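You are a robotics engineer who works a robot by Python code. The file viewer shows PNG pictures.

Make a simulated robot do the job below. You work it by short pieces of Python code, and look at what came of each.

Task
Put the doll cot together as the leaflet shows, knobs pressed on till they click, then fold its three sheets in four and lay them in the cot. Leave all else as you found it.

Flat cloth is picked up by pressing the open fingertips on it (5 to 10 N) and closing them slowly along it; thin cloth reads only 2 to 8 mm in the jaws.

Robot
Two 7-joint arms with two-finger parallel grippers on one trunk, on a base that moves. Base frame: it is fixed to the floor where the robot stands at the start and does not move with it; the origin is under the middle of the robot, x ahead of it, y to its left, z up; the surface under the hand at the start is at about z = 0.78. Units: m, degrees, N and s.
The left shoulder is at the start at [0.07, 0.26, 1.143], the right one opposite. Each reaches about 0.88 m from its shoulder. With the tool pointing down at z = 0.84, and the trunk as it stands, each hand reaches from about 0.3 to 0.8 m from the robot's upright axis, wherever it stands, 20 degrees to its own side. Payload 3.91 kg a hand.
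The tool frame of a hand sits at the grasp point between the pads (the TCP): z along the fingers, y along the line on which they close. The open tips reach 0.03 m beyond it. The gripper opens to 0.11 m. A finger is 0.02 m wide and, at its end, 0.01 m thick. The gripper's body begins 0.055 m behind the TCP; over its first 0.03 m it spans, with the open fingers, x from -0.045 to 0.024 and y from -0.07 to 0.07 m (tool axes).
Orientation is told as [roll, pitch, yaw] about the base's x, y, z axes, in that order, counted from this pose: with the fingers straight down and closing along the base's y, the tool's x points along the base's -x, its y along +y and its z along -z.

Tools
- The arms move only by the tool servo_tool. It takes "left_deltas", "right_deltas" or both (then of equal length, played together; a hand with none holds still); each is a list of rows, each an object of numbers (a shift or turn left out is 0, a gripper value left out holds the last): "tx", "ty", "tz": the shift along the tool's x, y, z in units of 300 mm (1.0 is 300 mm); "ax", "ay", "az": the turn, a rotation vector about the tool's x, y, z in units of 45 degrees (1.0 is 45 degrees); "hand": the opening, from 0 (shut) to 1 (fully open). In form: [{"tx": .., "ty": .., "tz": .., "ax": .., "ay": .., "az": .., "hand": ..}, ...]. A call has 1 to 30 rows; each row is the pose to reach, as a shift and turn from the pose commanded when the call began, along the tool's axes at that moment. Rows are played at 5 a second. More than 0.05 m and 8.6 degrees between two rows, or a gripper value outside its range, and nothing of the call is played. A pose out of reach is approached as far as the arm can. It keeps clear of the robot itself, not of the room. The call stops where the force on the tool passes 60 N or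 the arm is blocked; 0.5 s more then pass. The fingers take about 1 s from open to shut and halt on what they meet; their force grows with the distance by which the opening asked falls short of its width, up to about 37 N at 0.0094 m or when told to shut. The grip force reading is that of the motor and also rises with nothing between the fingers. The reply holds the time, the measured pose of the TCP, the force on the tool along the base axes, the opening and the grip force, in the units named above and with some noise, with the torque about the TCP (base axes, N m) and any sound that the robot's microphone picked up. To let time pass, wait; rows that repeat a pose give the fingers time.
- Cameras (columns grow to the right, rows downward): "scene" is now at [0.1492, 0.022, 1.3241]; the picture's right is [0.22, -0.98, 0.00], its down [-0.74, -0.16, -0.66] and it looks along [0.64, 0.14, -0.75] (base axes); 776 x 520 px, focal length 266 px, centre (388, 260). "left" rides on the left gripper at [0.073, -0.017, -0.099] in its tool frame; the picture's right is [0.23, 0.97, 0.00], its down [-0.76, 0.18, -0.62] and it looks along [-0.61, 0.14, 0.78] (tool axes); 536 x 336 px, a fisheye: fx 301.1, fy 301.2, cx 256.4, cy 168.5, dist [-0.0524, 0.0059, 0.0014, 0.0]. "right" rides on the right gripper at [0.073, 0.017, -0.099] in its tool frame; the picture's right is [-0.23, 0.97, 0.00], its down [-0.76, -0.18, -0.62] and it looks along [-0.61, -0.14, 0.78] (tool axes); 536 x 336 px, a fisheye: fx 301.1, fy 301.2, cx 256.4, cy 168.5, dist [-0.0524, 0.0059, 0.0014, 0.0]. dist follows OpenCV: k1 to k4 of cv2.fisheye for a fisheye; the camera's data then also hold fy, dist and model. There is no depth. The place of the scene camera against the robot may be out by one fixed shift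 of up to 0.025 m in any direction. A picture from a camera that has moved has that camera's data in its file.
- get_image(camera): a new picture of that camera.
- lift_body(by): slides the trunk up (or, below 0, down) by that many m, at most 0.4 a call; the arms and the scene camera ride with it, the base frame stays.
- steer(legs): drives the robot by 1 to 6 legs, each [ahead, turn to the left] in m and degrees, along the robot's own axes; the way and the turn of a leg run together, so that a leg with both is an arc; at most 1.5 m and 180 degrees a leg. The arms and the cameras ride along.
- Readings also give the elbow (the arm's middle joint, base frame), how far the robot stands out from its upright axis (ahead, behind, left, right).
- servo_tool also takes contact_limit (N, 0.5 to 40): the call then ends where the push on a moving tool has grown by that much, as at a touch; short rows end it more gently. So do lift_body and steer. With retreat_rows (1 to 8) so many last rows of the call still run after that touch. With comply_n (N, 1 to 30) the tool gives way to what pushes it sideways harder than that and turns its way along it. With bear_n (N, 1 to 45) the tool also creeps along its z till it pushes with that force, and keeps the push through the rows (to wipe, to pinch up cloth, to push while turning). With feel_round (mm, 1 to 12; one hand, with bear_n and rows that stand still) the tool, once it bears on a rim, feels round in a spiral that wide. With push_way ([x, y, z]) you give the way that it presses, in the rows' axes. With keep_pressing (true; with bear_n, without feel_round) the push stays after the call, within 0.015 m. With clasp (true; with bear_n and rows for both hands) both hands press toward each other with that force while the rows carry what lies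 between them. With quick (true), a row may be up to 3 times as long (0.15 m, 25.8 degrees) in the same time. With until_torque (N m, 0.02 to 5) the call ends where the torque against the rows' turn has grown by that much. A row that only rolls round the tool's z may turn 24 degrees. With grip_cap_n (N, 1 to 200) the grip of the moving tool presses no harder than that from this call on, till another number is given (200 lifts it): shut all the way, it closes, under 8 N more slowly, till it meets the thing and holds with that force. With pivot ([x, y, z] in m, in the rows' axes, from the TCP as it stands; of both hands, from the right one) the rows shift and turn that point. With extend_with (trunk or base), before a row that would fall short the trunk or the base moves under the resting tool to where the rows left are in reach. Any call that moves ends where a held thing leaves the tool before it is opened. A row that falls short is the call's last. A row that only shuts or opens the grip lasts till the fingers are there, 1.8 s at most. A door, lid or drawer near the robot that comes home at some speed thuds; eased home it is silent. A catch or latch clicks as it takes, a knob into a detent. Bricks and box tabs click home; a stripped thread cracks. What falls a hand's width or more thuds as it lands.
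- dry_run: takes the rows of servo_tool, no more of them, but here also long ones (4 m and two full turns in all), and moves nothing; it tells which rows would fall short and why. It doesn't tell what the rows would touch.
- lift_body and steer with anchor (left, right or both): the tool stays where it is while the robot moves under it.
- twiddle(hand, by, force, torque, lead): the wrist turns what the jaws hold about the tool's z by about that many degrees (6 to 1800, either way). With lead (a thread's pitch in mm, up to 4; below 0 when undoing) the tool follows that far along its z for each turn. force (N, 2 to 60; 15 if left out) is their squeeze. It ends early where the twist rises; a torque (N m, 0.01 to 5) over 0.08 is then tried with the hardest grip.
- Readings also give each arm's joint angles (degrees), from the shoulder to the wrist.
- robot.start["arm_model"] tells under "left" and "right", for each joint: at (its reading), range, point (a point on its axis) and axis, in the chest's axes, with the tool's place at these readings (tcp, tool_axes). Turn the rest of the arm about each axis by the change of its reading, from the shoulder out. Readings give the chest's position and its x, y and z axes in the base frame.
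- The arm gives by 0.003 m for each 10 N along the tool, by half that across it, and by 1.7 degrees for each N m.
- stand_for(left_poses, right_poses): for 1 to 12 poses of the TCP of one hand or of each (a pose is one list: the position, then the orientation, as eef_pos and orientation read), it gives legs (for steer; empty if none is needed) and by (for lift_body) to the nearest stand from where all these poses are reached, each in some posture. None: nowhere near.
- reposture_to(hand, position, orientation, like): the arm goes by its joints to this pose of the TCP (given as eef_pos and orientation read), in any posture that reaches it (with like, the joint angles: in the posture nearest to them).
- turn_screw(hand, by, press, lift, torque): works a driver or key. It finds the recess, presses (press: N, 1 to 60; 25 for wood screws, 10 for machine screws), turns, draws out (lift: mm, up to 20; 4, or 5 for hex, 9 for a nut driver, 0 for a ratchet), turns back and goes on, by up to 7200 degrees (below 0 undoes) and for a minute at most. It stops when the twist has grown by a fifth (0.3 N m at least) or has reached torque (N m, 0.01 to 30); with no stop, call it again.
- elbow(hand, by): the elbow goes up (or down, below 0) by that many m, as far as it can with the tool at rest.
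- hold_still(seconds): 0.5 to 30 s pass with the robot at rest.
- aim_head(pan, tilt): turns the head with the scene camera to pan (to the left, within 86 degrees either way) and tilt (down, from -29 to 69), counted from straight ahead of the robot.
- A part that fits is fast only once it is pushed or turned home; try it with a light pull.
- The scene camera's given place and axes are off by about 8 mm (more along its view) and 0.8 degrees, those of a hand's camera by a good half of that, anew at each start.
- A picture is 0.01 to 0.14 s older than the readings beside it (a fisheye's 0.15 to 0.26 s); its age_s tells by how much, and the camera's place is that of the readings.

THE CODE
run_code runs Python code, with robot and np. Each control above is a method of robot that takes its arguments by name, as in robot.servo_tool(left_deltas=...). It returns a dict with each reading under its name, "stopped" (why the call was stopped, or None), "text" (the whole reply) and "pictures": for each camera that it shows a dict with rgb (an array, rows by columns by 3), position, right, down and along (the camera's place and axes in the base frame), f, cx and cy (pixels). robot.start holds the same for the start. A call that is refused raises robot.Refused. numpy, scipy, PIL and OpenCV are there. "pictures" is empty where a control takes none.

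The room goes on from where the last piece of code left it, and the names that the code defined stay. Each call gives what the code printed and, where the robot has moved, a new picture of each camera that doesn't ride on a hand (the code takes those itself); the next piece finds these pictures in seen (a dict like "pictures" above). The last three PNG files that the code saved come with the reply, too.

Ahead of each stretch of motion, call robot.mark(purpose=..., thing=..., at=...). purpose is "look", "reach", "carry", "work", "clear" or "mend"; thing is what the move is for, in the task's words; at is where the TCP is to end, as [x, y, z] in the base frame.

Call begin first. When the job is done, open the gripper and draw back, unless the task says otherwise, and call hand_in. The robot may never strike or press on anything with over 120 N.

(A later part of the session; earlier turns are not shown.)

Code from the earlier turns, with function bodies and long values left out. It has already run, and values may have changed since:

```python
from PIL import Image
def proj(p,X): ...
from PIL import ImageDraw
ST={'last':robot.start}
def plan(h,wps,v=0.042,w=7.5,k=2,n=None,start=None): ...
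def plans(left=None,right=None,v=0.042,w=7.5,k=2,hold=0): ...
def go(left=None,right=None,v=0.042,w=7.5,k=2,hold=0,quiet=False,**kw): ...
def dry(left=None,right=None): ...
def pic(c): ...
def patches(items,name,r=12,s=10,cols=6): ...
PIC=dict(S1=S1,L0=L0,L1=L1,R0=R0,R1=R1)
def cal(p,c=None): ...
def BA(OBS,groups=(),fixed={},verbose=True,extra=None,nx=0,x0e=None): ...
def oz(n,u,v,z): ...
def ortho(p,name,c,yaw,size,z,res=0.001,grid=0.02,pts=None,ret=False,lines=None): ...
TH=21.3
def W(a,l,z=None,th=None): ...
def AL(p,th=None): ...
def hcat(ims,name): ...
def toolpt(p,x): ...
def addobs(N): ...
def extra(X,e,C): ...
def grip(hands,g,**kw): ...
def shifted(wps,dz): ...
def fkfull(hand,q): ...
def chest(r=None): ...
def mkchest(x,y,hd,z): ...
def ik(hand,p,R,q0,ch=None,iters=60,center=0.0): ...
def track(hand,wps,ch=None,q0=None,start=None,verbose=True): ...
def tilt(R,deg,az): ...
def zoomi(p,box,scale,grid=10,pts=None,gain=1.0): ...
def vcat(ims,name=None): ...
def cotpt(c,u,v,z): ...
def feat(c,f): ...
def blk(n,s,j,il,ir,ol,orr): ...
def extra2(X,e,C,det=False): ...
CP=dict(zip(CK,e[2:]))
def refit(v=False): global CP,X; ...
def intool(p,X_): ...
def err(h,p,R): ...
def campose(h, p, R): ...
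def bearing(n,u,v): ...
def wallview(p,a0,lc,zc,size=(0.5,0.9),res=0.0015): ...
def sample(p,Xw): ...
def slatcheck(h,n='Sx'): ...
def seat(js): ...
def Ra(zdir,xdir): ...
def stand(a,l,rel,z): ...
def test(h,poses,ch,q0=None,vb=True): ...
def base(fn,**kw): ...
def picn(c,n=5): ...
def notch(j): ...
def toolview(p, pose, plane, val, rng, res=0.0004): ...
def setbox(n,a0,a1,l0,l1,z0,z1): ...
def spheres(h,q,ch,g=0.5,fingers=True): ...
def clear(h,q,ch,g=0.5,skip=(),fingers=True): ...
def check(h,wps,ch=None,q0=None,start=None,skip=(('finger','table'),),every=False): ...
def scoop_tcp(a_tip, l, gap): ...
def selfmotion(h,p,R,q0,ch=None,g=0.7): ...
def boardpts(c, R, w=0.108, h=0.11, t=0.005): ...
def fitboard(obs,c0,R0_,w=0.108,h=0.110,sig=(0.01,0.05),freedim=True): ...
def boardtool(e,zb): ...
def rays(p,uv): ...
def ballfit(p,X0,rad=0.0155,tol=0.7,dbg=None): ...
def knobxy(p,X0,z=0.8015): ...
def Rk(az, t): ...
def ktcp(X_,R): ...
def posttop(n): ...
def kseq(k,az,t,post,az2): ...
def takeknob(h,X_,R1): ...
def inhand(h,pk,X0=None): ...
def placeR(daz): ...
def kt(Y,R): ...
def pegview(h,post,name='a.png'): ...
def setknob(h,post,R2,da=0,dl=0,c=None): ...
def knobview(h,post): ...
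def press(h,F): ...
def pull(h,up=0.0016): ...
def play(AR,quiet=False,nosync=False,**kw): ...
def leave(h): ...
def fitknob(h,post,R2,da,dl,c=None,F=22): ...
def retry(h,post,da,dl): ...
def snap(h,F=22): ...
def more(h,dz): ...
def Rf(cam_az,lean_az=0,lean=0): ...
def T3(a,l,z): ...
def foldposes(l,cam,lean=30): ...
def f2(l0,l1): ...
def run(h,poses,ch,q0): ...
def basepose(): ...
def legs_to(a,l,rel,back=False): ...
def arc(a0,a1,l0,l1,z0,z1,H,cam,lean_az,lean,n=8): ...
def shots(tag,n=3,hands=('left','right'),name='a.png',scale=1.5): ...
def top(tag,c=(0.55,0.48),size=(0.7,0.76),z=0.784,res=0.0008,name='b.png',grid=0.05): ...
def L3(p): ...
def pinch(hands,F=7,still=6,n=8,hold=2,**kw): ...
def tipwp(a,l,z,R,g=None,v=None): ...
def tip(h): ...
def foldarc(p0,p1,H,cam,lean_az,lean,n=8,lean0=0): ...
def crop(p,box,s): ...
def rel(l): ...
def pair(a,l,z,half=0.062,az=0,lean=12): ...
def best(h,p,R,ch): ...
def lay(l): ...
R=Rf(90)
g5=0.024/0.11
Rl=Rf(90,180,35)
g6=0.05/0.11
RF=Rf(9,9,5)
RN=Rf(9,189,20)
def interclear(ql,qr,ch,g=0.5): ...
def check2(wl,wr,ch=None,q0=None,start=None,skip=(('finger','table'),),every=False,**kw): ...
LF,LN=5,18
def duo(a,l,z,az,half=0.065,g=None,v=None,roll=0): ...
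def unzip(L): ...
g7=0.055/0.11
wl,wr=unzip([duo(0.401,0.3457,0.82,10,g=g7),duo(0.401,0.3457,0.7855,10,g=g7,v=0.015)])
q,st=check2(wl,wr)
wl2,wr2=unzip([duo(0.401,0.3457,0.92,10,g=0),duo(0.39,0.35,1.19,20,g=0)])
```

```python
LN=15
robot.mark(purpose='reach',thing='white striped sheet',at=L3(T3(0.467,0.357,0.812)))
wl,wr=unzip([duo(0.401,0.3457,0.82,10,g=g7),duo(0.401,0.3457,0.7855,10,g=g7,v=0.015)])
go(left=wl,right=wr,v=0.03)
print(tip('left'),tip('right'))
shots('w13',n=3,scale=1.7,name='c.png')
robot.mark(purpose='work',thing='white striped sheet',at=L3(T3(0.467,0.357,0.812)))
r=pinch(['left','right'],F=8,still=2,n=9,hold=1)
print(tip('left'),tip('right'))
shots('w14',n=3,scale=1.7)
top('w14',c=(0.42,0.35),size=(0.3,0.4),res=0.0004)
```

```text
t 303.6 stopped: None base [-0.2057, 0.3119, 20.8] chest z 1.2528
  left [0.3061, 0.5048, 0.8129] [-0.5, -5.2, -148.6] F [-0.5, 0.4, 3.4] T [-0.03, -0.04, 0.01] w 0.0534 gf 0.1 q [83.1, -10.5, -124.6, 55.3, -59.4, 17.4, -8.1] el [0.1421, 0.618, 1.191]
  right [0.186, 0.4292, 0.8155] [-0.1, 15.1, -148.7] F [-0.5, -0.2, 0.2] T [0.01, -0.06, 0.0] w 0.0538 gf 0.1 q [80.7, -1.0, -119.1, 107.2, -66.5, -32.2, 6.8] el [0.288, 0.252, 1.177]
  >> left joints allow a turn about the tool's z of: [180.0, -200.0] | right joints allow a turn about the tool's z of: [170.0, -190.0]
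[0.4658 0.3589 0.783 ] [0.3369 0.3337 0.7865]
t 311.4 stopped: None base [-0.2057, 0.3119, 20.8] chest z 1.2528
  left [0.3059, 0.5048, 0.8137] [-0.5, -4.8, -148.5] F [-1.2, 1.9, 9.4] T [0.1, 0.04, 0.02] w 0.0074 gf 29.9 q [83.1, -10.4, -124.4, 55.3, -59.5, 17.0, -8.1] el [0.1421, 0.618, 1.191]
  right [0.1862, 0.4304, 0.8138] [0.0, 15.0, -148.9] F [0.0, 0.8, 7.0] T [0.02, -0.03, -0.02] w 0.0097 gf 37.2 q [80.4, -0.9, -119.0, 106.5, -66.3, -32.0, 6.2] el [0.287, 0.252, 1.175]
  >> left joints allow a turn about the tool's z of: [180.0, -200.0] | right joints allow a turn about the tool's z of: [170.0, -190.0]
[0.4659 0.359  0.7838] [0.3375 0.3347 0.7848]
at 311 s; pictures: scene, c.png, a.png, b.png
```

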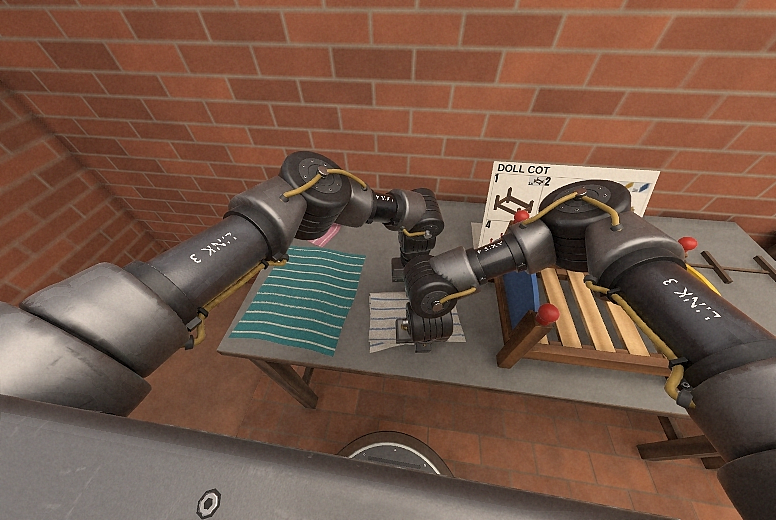

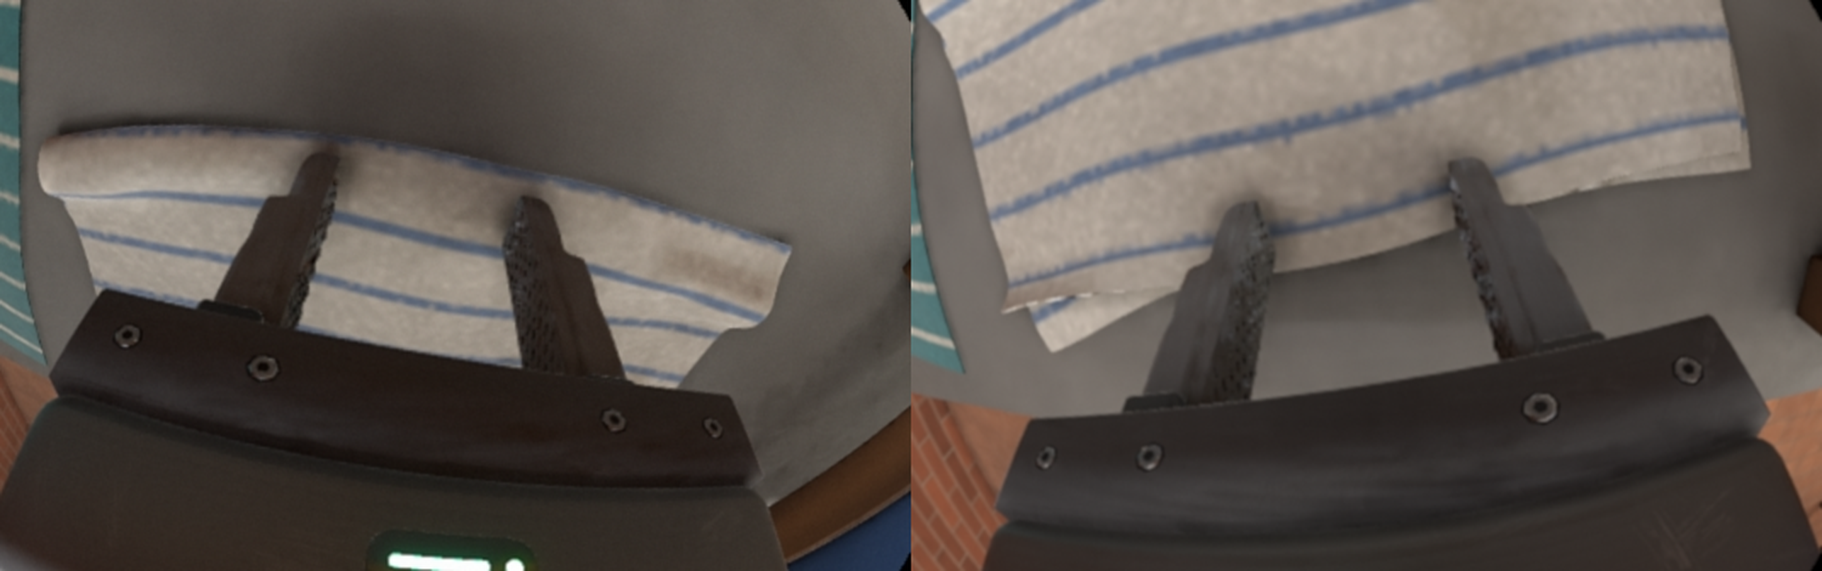

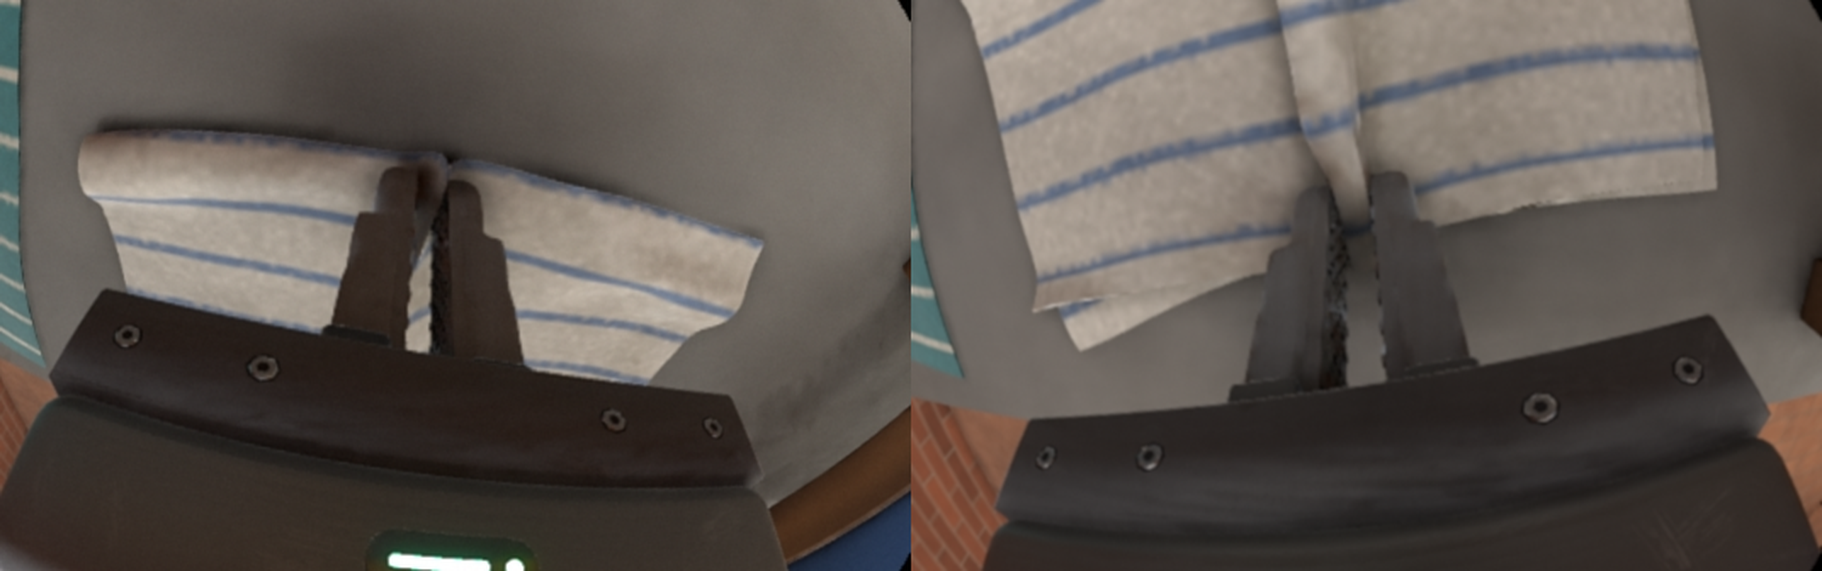

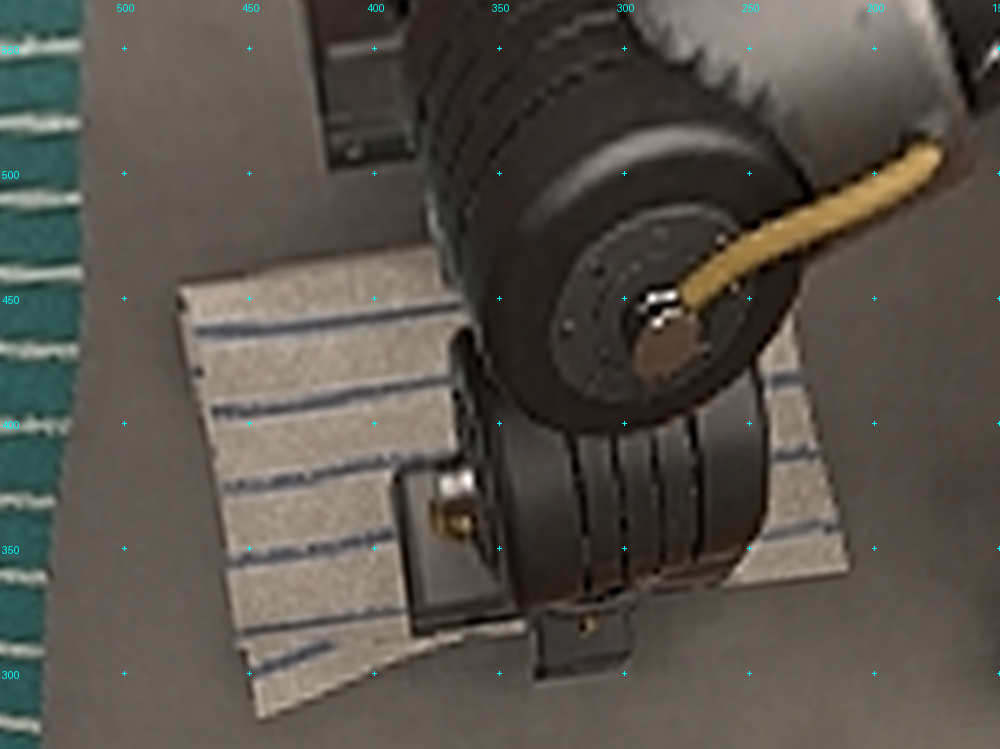

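```python
robot.mark(purpose='work',thing='white striped sheet',at=L3(T3(0.467,0.357,0.99)))
wl,wr=unzip([duo(0.4015,0.347,0.82,10.6,half=0.0653,g=0,v=0.015),duo(0.40,0.347,0.96,10.6,half=0.0653,g=0,v=0.028)])
go(left=wl,right=wr)
shots('w15',n=3,scale=1.7)
PIC['Sw15']=picn('scene',6); crop('Sw15',(320,230,520,380),6).save('b.png')
```

```text
t 313.9 stopped: None base [-0.2057, 0.3119, 20.8] chest z 1.2531
  left [0.3043, 0.5048, 0.9878] [0.1, -5.1, -148.0] F [-0.8, -0.3, 0.0] T [-0.01, 0.0, 0.04] w 0.0031 gf 37.1 q [101.2, -4.0, -112.4, 72.9, -70.9, 22.4, -1.0] el [0.135, 0.657, 1.314]
  right [0.186, 0.43, 0.9886] [-0.1, 15.0, -147.9] F [0.3, 0.2, 0.1] T [0.0, -0.08, -0.02] w 0.0094 gf 36.8 q [106.9, -1.0, -110.9, 124.2, -68.6, -11.4, 21.7] el [0.281, 0.252, 1.352]
  >> left joints allow a turn about the tool's z of: [190.0, -180.0] | right joints allow a turn about the tool's z of: [150.0, -190.0]
at 316 s; pictures: scene, a.png, b.png
```

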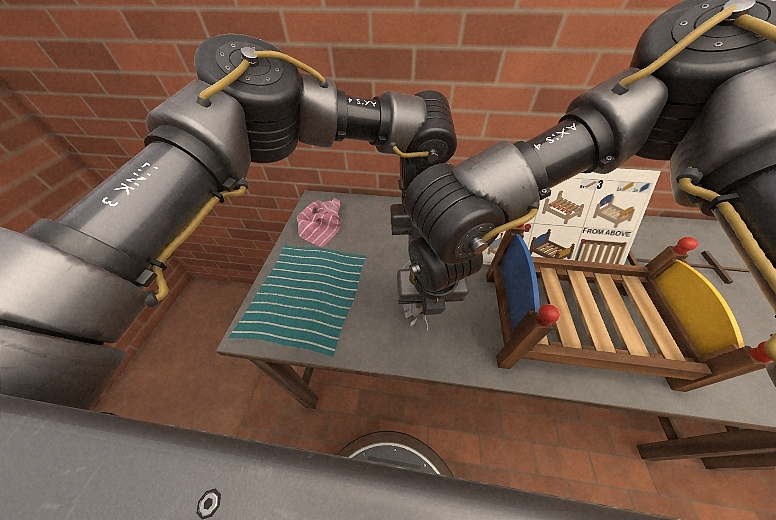

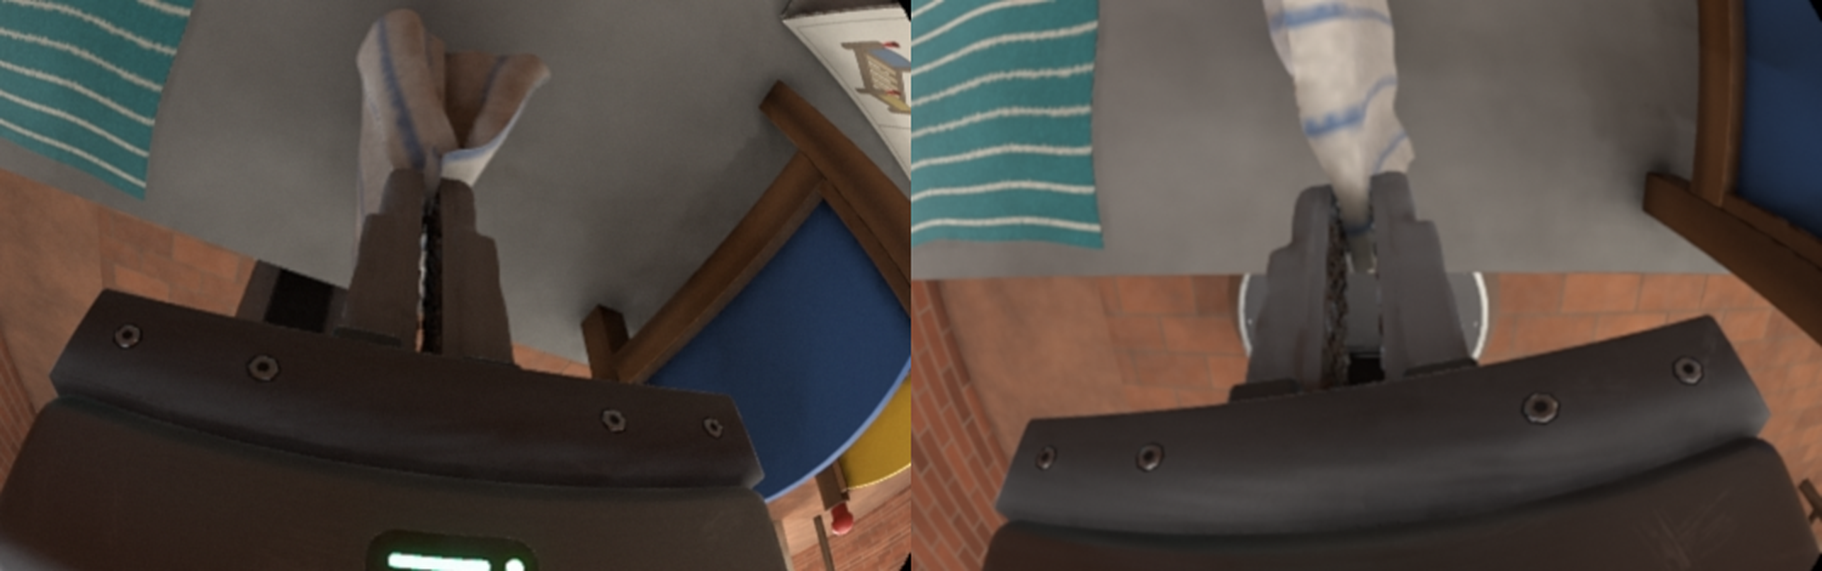

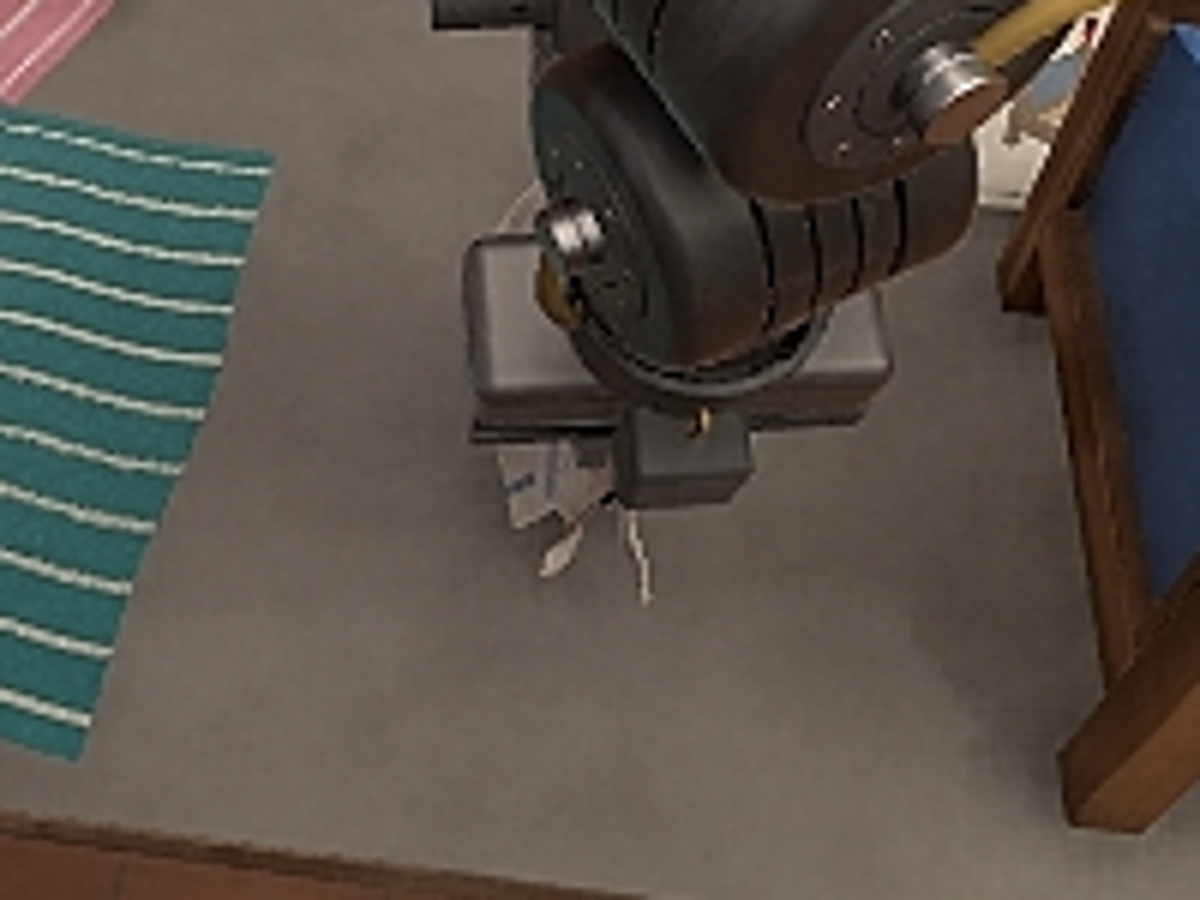

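```python
ZS=0.8645
def cotpath(sgn,h0=0.0,lc=-0.0665,roll=15,half=0.0653,ac=0.431,g=0):
    """sgn=-1: hands travel toward the foot (right); h0: height of what already lies there"""
    pts=[(-0.135,0.20,0,0.035),(-0.138,0.135,0,0.025),(-0.115,0.113,0,0.014),(-0.055,0.093,0.3,0.016),(0.005,0.055,0.7,0.016),(0.049,0.017,1,0.012)]
    return [duo(ac,lc+sgn*d,ZS+h0+h,0,half=half,g=g,v=v,roll=sgn*roll*r) for d,h,r,v in pts]
def runq(h,wps,ch,q0):
    o,q=run(h,[('',w[0],w[1]) for w in wps],ch,q0);return max(o),q
for st in[(a,l,rel,z) for a in(-0.02,0.04) for l in(0.10,0.17,0.24) for rel in(-25,-35,-45) for z in(1.25,)]:
    ch=stand(*st);s=''
    for sgn in(-1,1):
        wl,wr=unzip(cotpath(sgn));el,ql=runq('left',wl,ch,[110,10,-115,90,-65,20,20]);er,qr=runq('right',wr,ch,[110,10,-110,110,-65,0,0]);s+=f'  dir{sgn}: L{el} R{er}'
    print(st,s)
print([AL(np.array(x)).round(3) for x in []], CP if 'CP' in globals() else None)
```

```text
(-0.02, 0.1, -25, 1.25)   dir-1: L1 R0  dir1: L0 R3
(-0.02, 0.1, -35, 1.25)   dir-1: L0 R43  dir1: L0 R40
(-0.02, 0.1, -45, 1.25)   dir-1: L0 R99  dir1: L0 R80
(-0.02, 0.17, -25, 1.25)   dir-1: L62 R0  dir1: L60 R0
(-0.02, 0.17, -35, 1.25)   dir-1: L0 R0  dir1: L0 R0
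(-0.02, 0.17, -45, 1.25)   dir-1: L0 R33  dir1: L0 R25
(-0.02, 0.24, -25, 1.25)   dir-1: L136 R0  dir1: L125 R0
(-0.02, 0.24, -35, 1.25)   dir-1: L54 R0  dir1: L50 R0
(-0.02, 0.24, -45, 1.25)   dir-1: L13 R0  dir1: L11 R0
(0.04, 0.1, -25, 1.25)   dir-1: L0 R4  dir1: L0 R18
(0.04, 0.1, -35, 1.25)   dir-1: L0 R43  dir1: L0 R45
(0.04, 0.1, -45, 1.25)   dir-1: L0 R84  dir1: L0 R75
(0.04, 0.17, -25, 1.25)   dir-1: L45 R0  dir1: L52 R0
(0.04, 0.17, -35, 1.25)   dir-1: L0 R0  dir1: L0 R0
(0.04, 0.17, -45, 1.25)   dir-1: L0 R18  dir1: L0 R20
(0.04, 0.24, -25, 1.25)   dir-1: L109 R0  dir1: L119 R0
(0.04, 0.24, -35, 1.25)   dir-1: L43 R0  dir1: L42 R0
(0.04, 0.24, -45, 1.25)   dir-1: L0 R0  dir1: L0 R0
[] {'ca': np.float64(0.43098381424857607), 'cl': np.float64(-0.06650940638033256), 'yaw': np.float64(0.0011333713493282076), 'Wa': np.float64(0.12524184482513392), 'Ll': np.float64(0.18984790644383817), 'ps': 0.0149, 'zh': 0.9992, 'zf': 0.9595, 'zr': np.float64(0.8806380537675857), 'ai': np.float64(0.1150893011884036), 'ao': np.float64(0.13548576241611993), 'zb': np.float64(0.8622849755124695), 'zl': 0.8545, 'ab': np.float64(0.09765477078488588), 'P': np.float64(0.0682154081259413), 'hb': np.float64(0.012558252293711016), 'peg': 0.0095, 'z0': np.float64(0.7794857017091428)}
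at 316 s; pictures: none, as the robot has not moved
```

```python
robot.mark(purpose='carry',thing='white striped sheet',at=L3(T3(0.496,-0.0175,0.912)))
wl,wr=unzip([duo(0.385,0.36,1.20,30,half=0.0653,g=0)])
check2(wl,wr); go(left=wl,right=wr,v=0.035,quiet=True)
base('steer',legs=[[0,-45],[0.17,0]])
print(basepose(),tip('left'),tip('right'))
path=[duo(0.425,-0.17,1.17,3,half=0.0653,g=0,v=0.03)]+cotpath(+1)
wl,wr=unzip(path)
check2(wl,wr,every=False,skip=(('finger','cot'),)); dry(left=wl,right=wr)
shots('w16',n=3,scale=1.7)
```

```text
8 rows; inter (0.038, 'ring', 'cam') ik {'left': 0.0, 'right': 0.0} clear {'left': (0.177, 'house', 'FL'), 'right': (0.135, 'house', 'NL')}
  end [ 131.    0. -114.   78.  -75.   49.   16.] [137.  12. -96. 122. -65.  25.  -4.]
t 322.3 stopped: None base [-0.0427, 0.2399, -24.0] chest z 1.2525
  left [0.448, 0.0649, 1.2274] [0.0, -5.3, -173.1] F [-1.5, 0.2, 0.1] T [-0.04, -0.02, 0.06] w 0.0031 gf 36.4 q [132.7, 0.1, -118.3, 79.9, -68.5, 51.8, 19.3] el [0.376, 0.31, 1.499]
  right [0.3084, 0.0459, 1.2287] [-0.2, 14.9, -172.9] F [0.8, -0.2, -0.4] T [0.03, -0.07, -0.01] w 0.0094 gf 36.8 q [133.3, 12.7, -92.4, 121.5, -69.4, 24.6, -5.2] el [0.144, -0.185, 1.51]
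[  0.0474   0.239  -45.3   ] [ 0.4383 -0.1016  1.1975] [ 0.3115 -0.0711  1.1997]
28 rows; inter (0.019, 'j5', 'cam') ik {'left': 0.0, 'right': 0.0} clear {'left': (0.043, 'j6', 'FL'), 'right': (0.037, 'j6', 'NL')}
  end [  90.   30. -109.  109.  -57.  -10.   30.] [  97.  -18. -117.  110.  -72.  -20.   -9.]
28 rows: every row is in reach
at 325 s; pictures: scene, a.png
```

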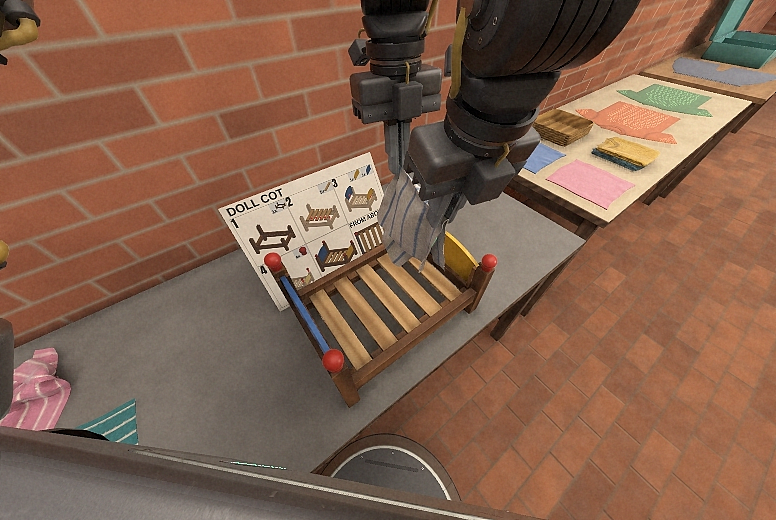

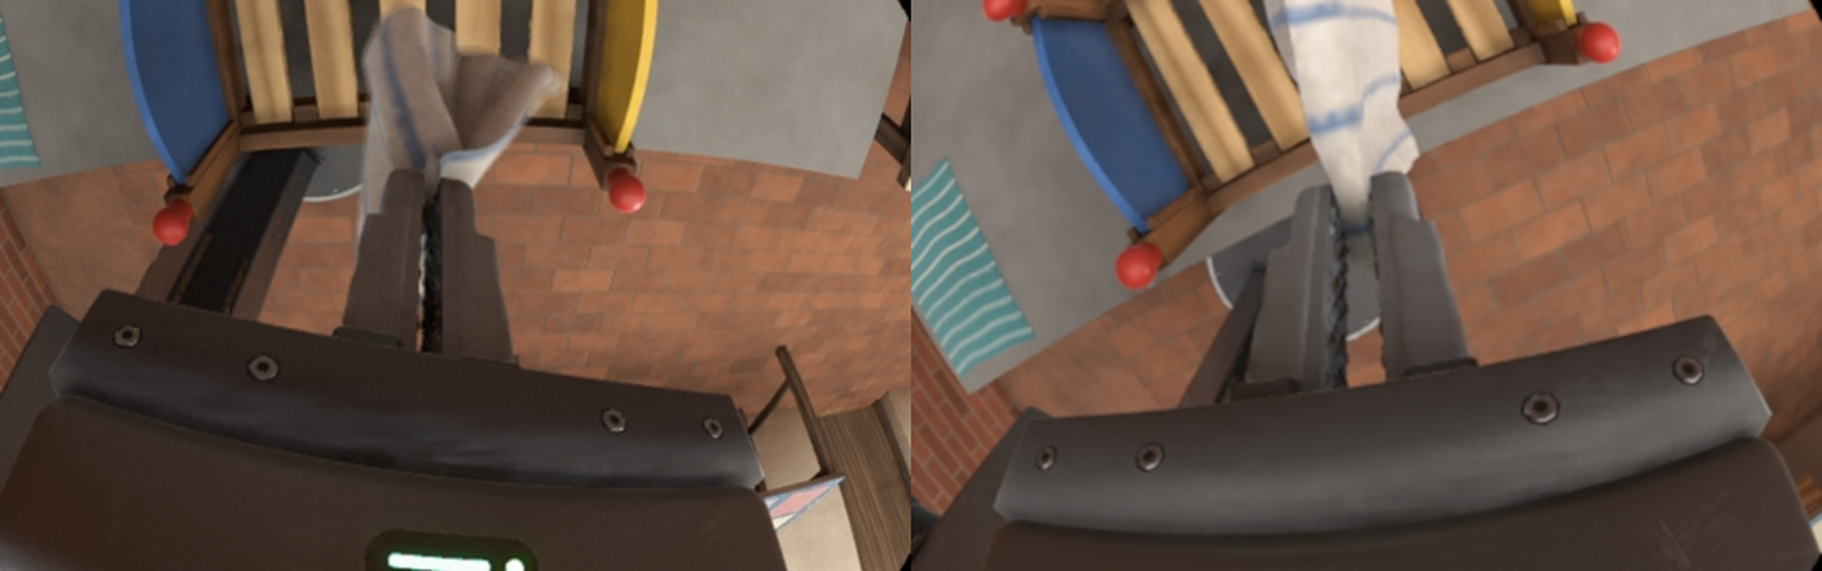

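```python
LF=8
def cotpath(sgn,h0=0.0,lc=-0.0665,roll=15,half=0.0653,ac=0.431,g=0,L=0.12):
    pts=[(-0.122,L+0.08,0,0.035),(-0.126,L+0.015,0,0.025),(-0.105,L-0.007,0,0.014),(-0.05,L-0.027,0.3,0.016),(0.005,0.055,0.7,0.016),(0.049,0.017,1,0.012)]
    return [duo(ac,lc+sgn*d,ZS+h0+h,0,half=half,g=g,v=v,roll=sgn*roll*r) for d,h,r,v in pts]
path=[duo(0.425,-0.165,1.17,3,half=0.0653,g=0,v=0.03)]+cotpath(+1)
wl,wr=unzip(path)
check2(wl,wr,skip=(('finger','cot'),)); dry(left=wl,right=wr)
p=cal(picn('scene',3)); im=Image.fromarray(p['rgb']).resize((1552,1040),Image.LANCZOS); d=ImageDraw.Draw(im)
for a_,l_,z_ in[(0.306,0.123,1.02),(0.556,0.123,1.02),(0.306,-0.256,0.98)]:
    u,v=proj(p,T3(a_,l_,z_))[:2]; d.ellipse([2*u-3,2*v-3,2*u+4,2*v+4],outline=(0,255,0))
im.crop((440,280,1100,840)).resize((1320,1120)).save('b.png')
go(left=wl[:5],right=wr[:5],v=0.03)
shots('w17',n=3,scale=1.7)
PIC['Sw17']=picn('scene',6); crop('Sw17',(280,200,520,380),5).save('c.png')
```

```text
27 rows; inter (0.03, 'j5', 'cam') ik {'left': 0.0, 'right': 0.0} clear {'left': (0.04, 'j6', 'FL'), 'right': (0.037, 'j6', 'NL')}
  end [  89.   31. -108.  108.  -56.   -6.   28.] [  98.  -18. -118.  110.  -72.  -20.   -9.]
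27 rows: every row is in reach
t 328.8 stopped: None base [-0.0428, 0.2399, -24.0] chest z 1.2524
  left [0.5077, 0.0752, 0.9876] [4.7, -8.0, -159.3] F [-1.5, 0.1, 0.2] T [-0.04, -0.04, 0.01] w 0.0031 gf 37.4 q [104.3, 8.8, -118.9, 82.3, -56.8, 22.1, 31.3] el [0.474, 0.33, 1.332]
  right [0.3755, 0.0233, 0.9891] [4.4, 14.7, -157.5] F [0.9, 0.3, -0.1] T [-0.01, -0.05, 0.0] w 0.0094 gf 37.0 q [105.2, 6.7, -111.9, 113.7, -62.1, -8.9, -30.3] el [0.245, -0.189, 1.341]
  >> left joints allow a turn about the tool's z of: [220.0, -150.0] | right joints allow a turn about the tool's z of: [200.0, -150.0]
at 330 s; pictures: scene, b.png, a.png, c.png
```

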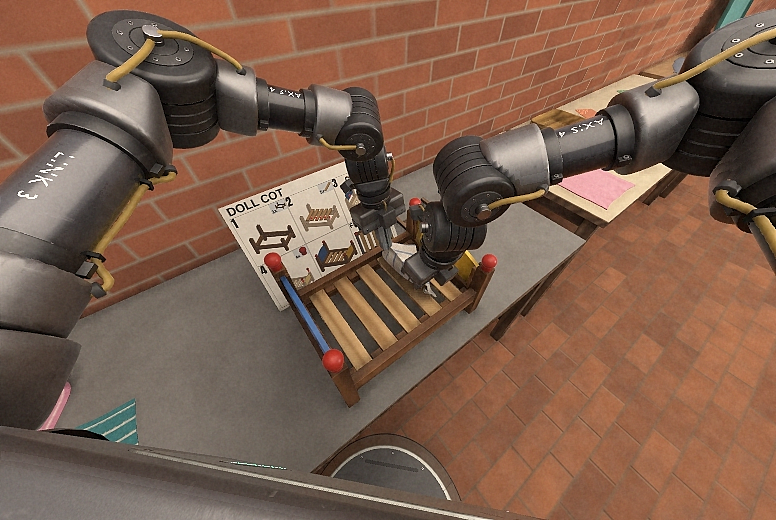

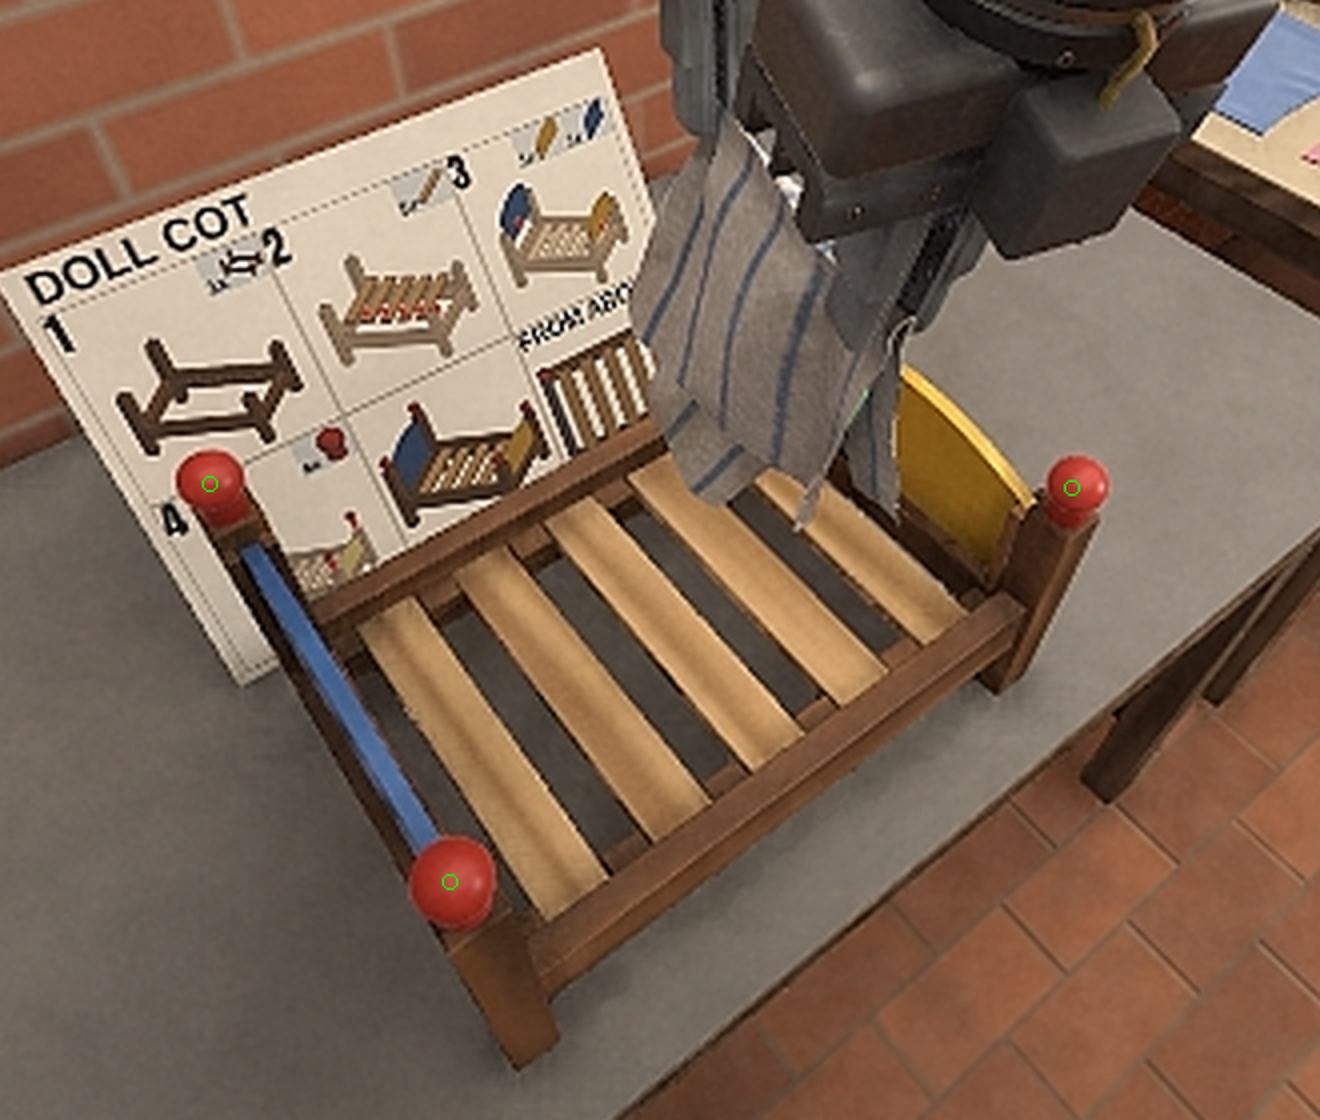

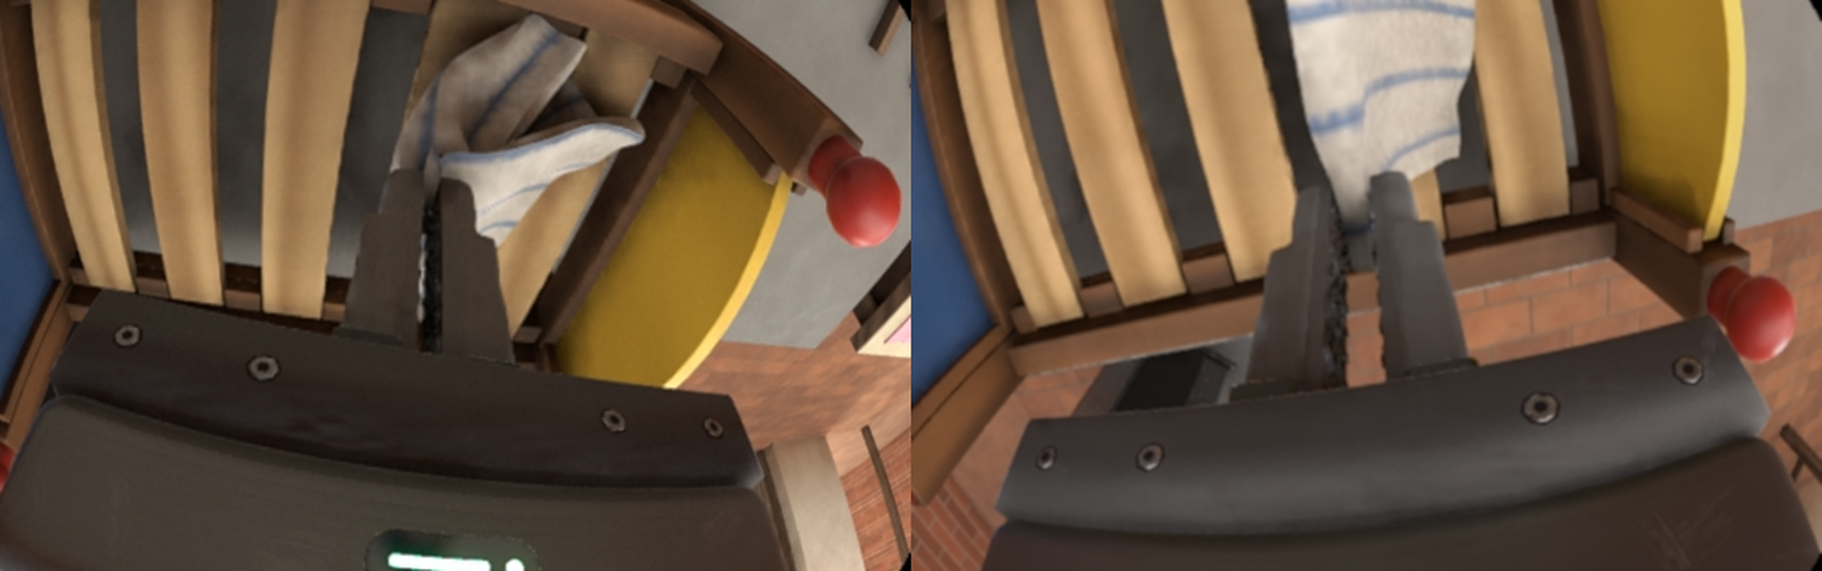

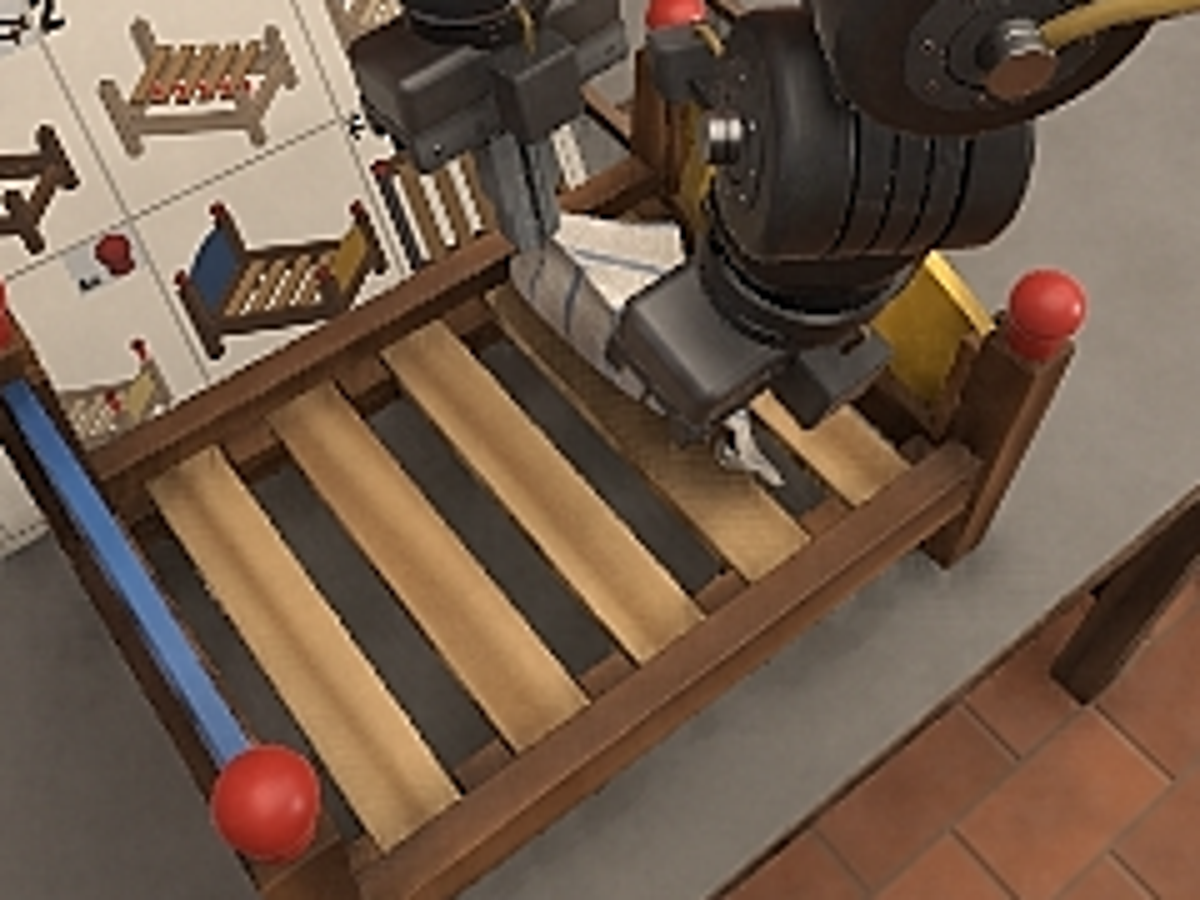

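```python
go(left=wl[5:],right=wr[5:],v=0.03)
print(tip('left'),tip('right'))
shots('w18',n=3,scale=1.7)
PIC['Sw18']=picn('scene',6); crop('Sw18',(280,200,520,380),5).save('c.png')
```

```text
t 332.3 stopped: None base [-0.0428, 0.2399, -24.0] chest z 1.2518
  left [0.4701, 0.1728, 0.9111] [15.0, -7.6, -160.8] F [-1.7, 0.3, 0.3] T [-0.05, -0.04, 0.03] w 0.0031 gf 37.4 q [97.2, 28.0, -121.4, 108.7, -44.7, -3.8, 31.2] el [0.501, 0.453, 1.28]
  right [0.3377, 0.1207, 0.9128] [15.4, 14.5, -154.9] F [1.0, 0.7, 0.4] T [-0.06, -0.03, -0.04] w 0.0094 gf 36.9 q [98.0, -18.0, -117.7, 110.4, -71.6, -20.0, -8.6] el [0.292, -0.036, 1.286]
  >> left joints allow a turn about the tool's z of: [210.0, -140.0] | right joints allow a turn about the tool's z of: [180.0, -160.0]
[ 0.4966 -0.0174  0.8824] [ 0.3662 -0.0177  0.8848]
at 332 s; pictures: scene, a.png, c.png
```

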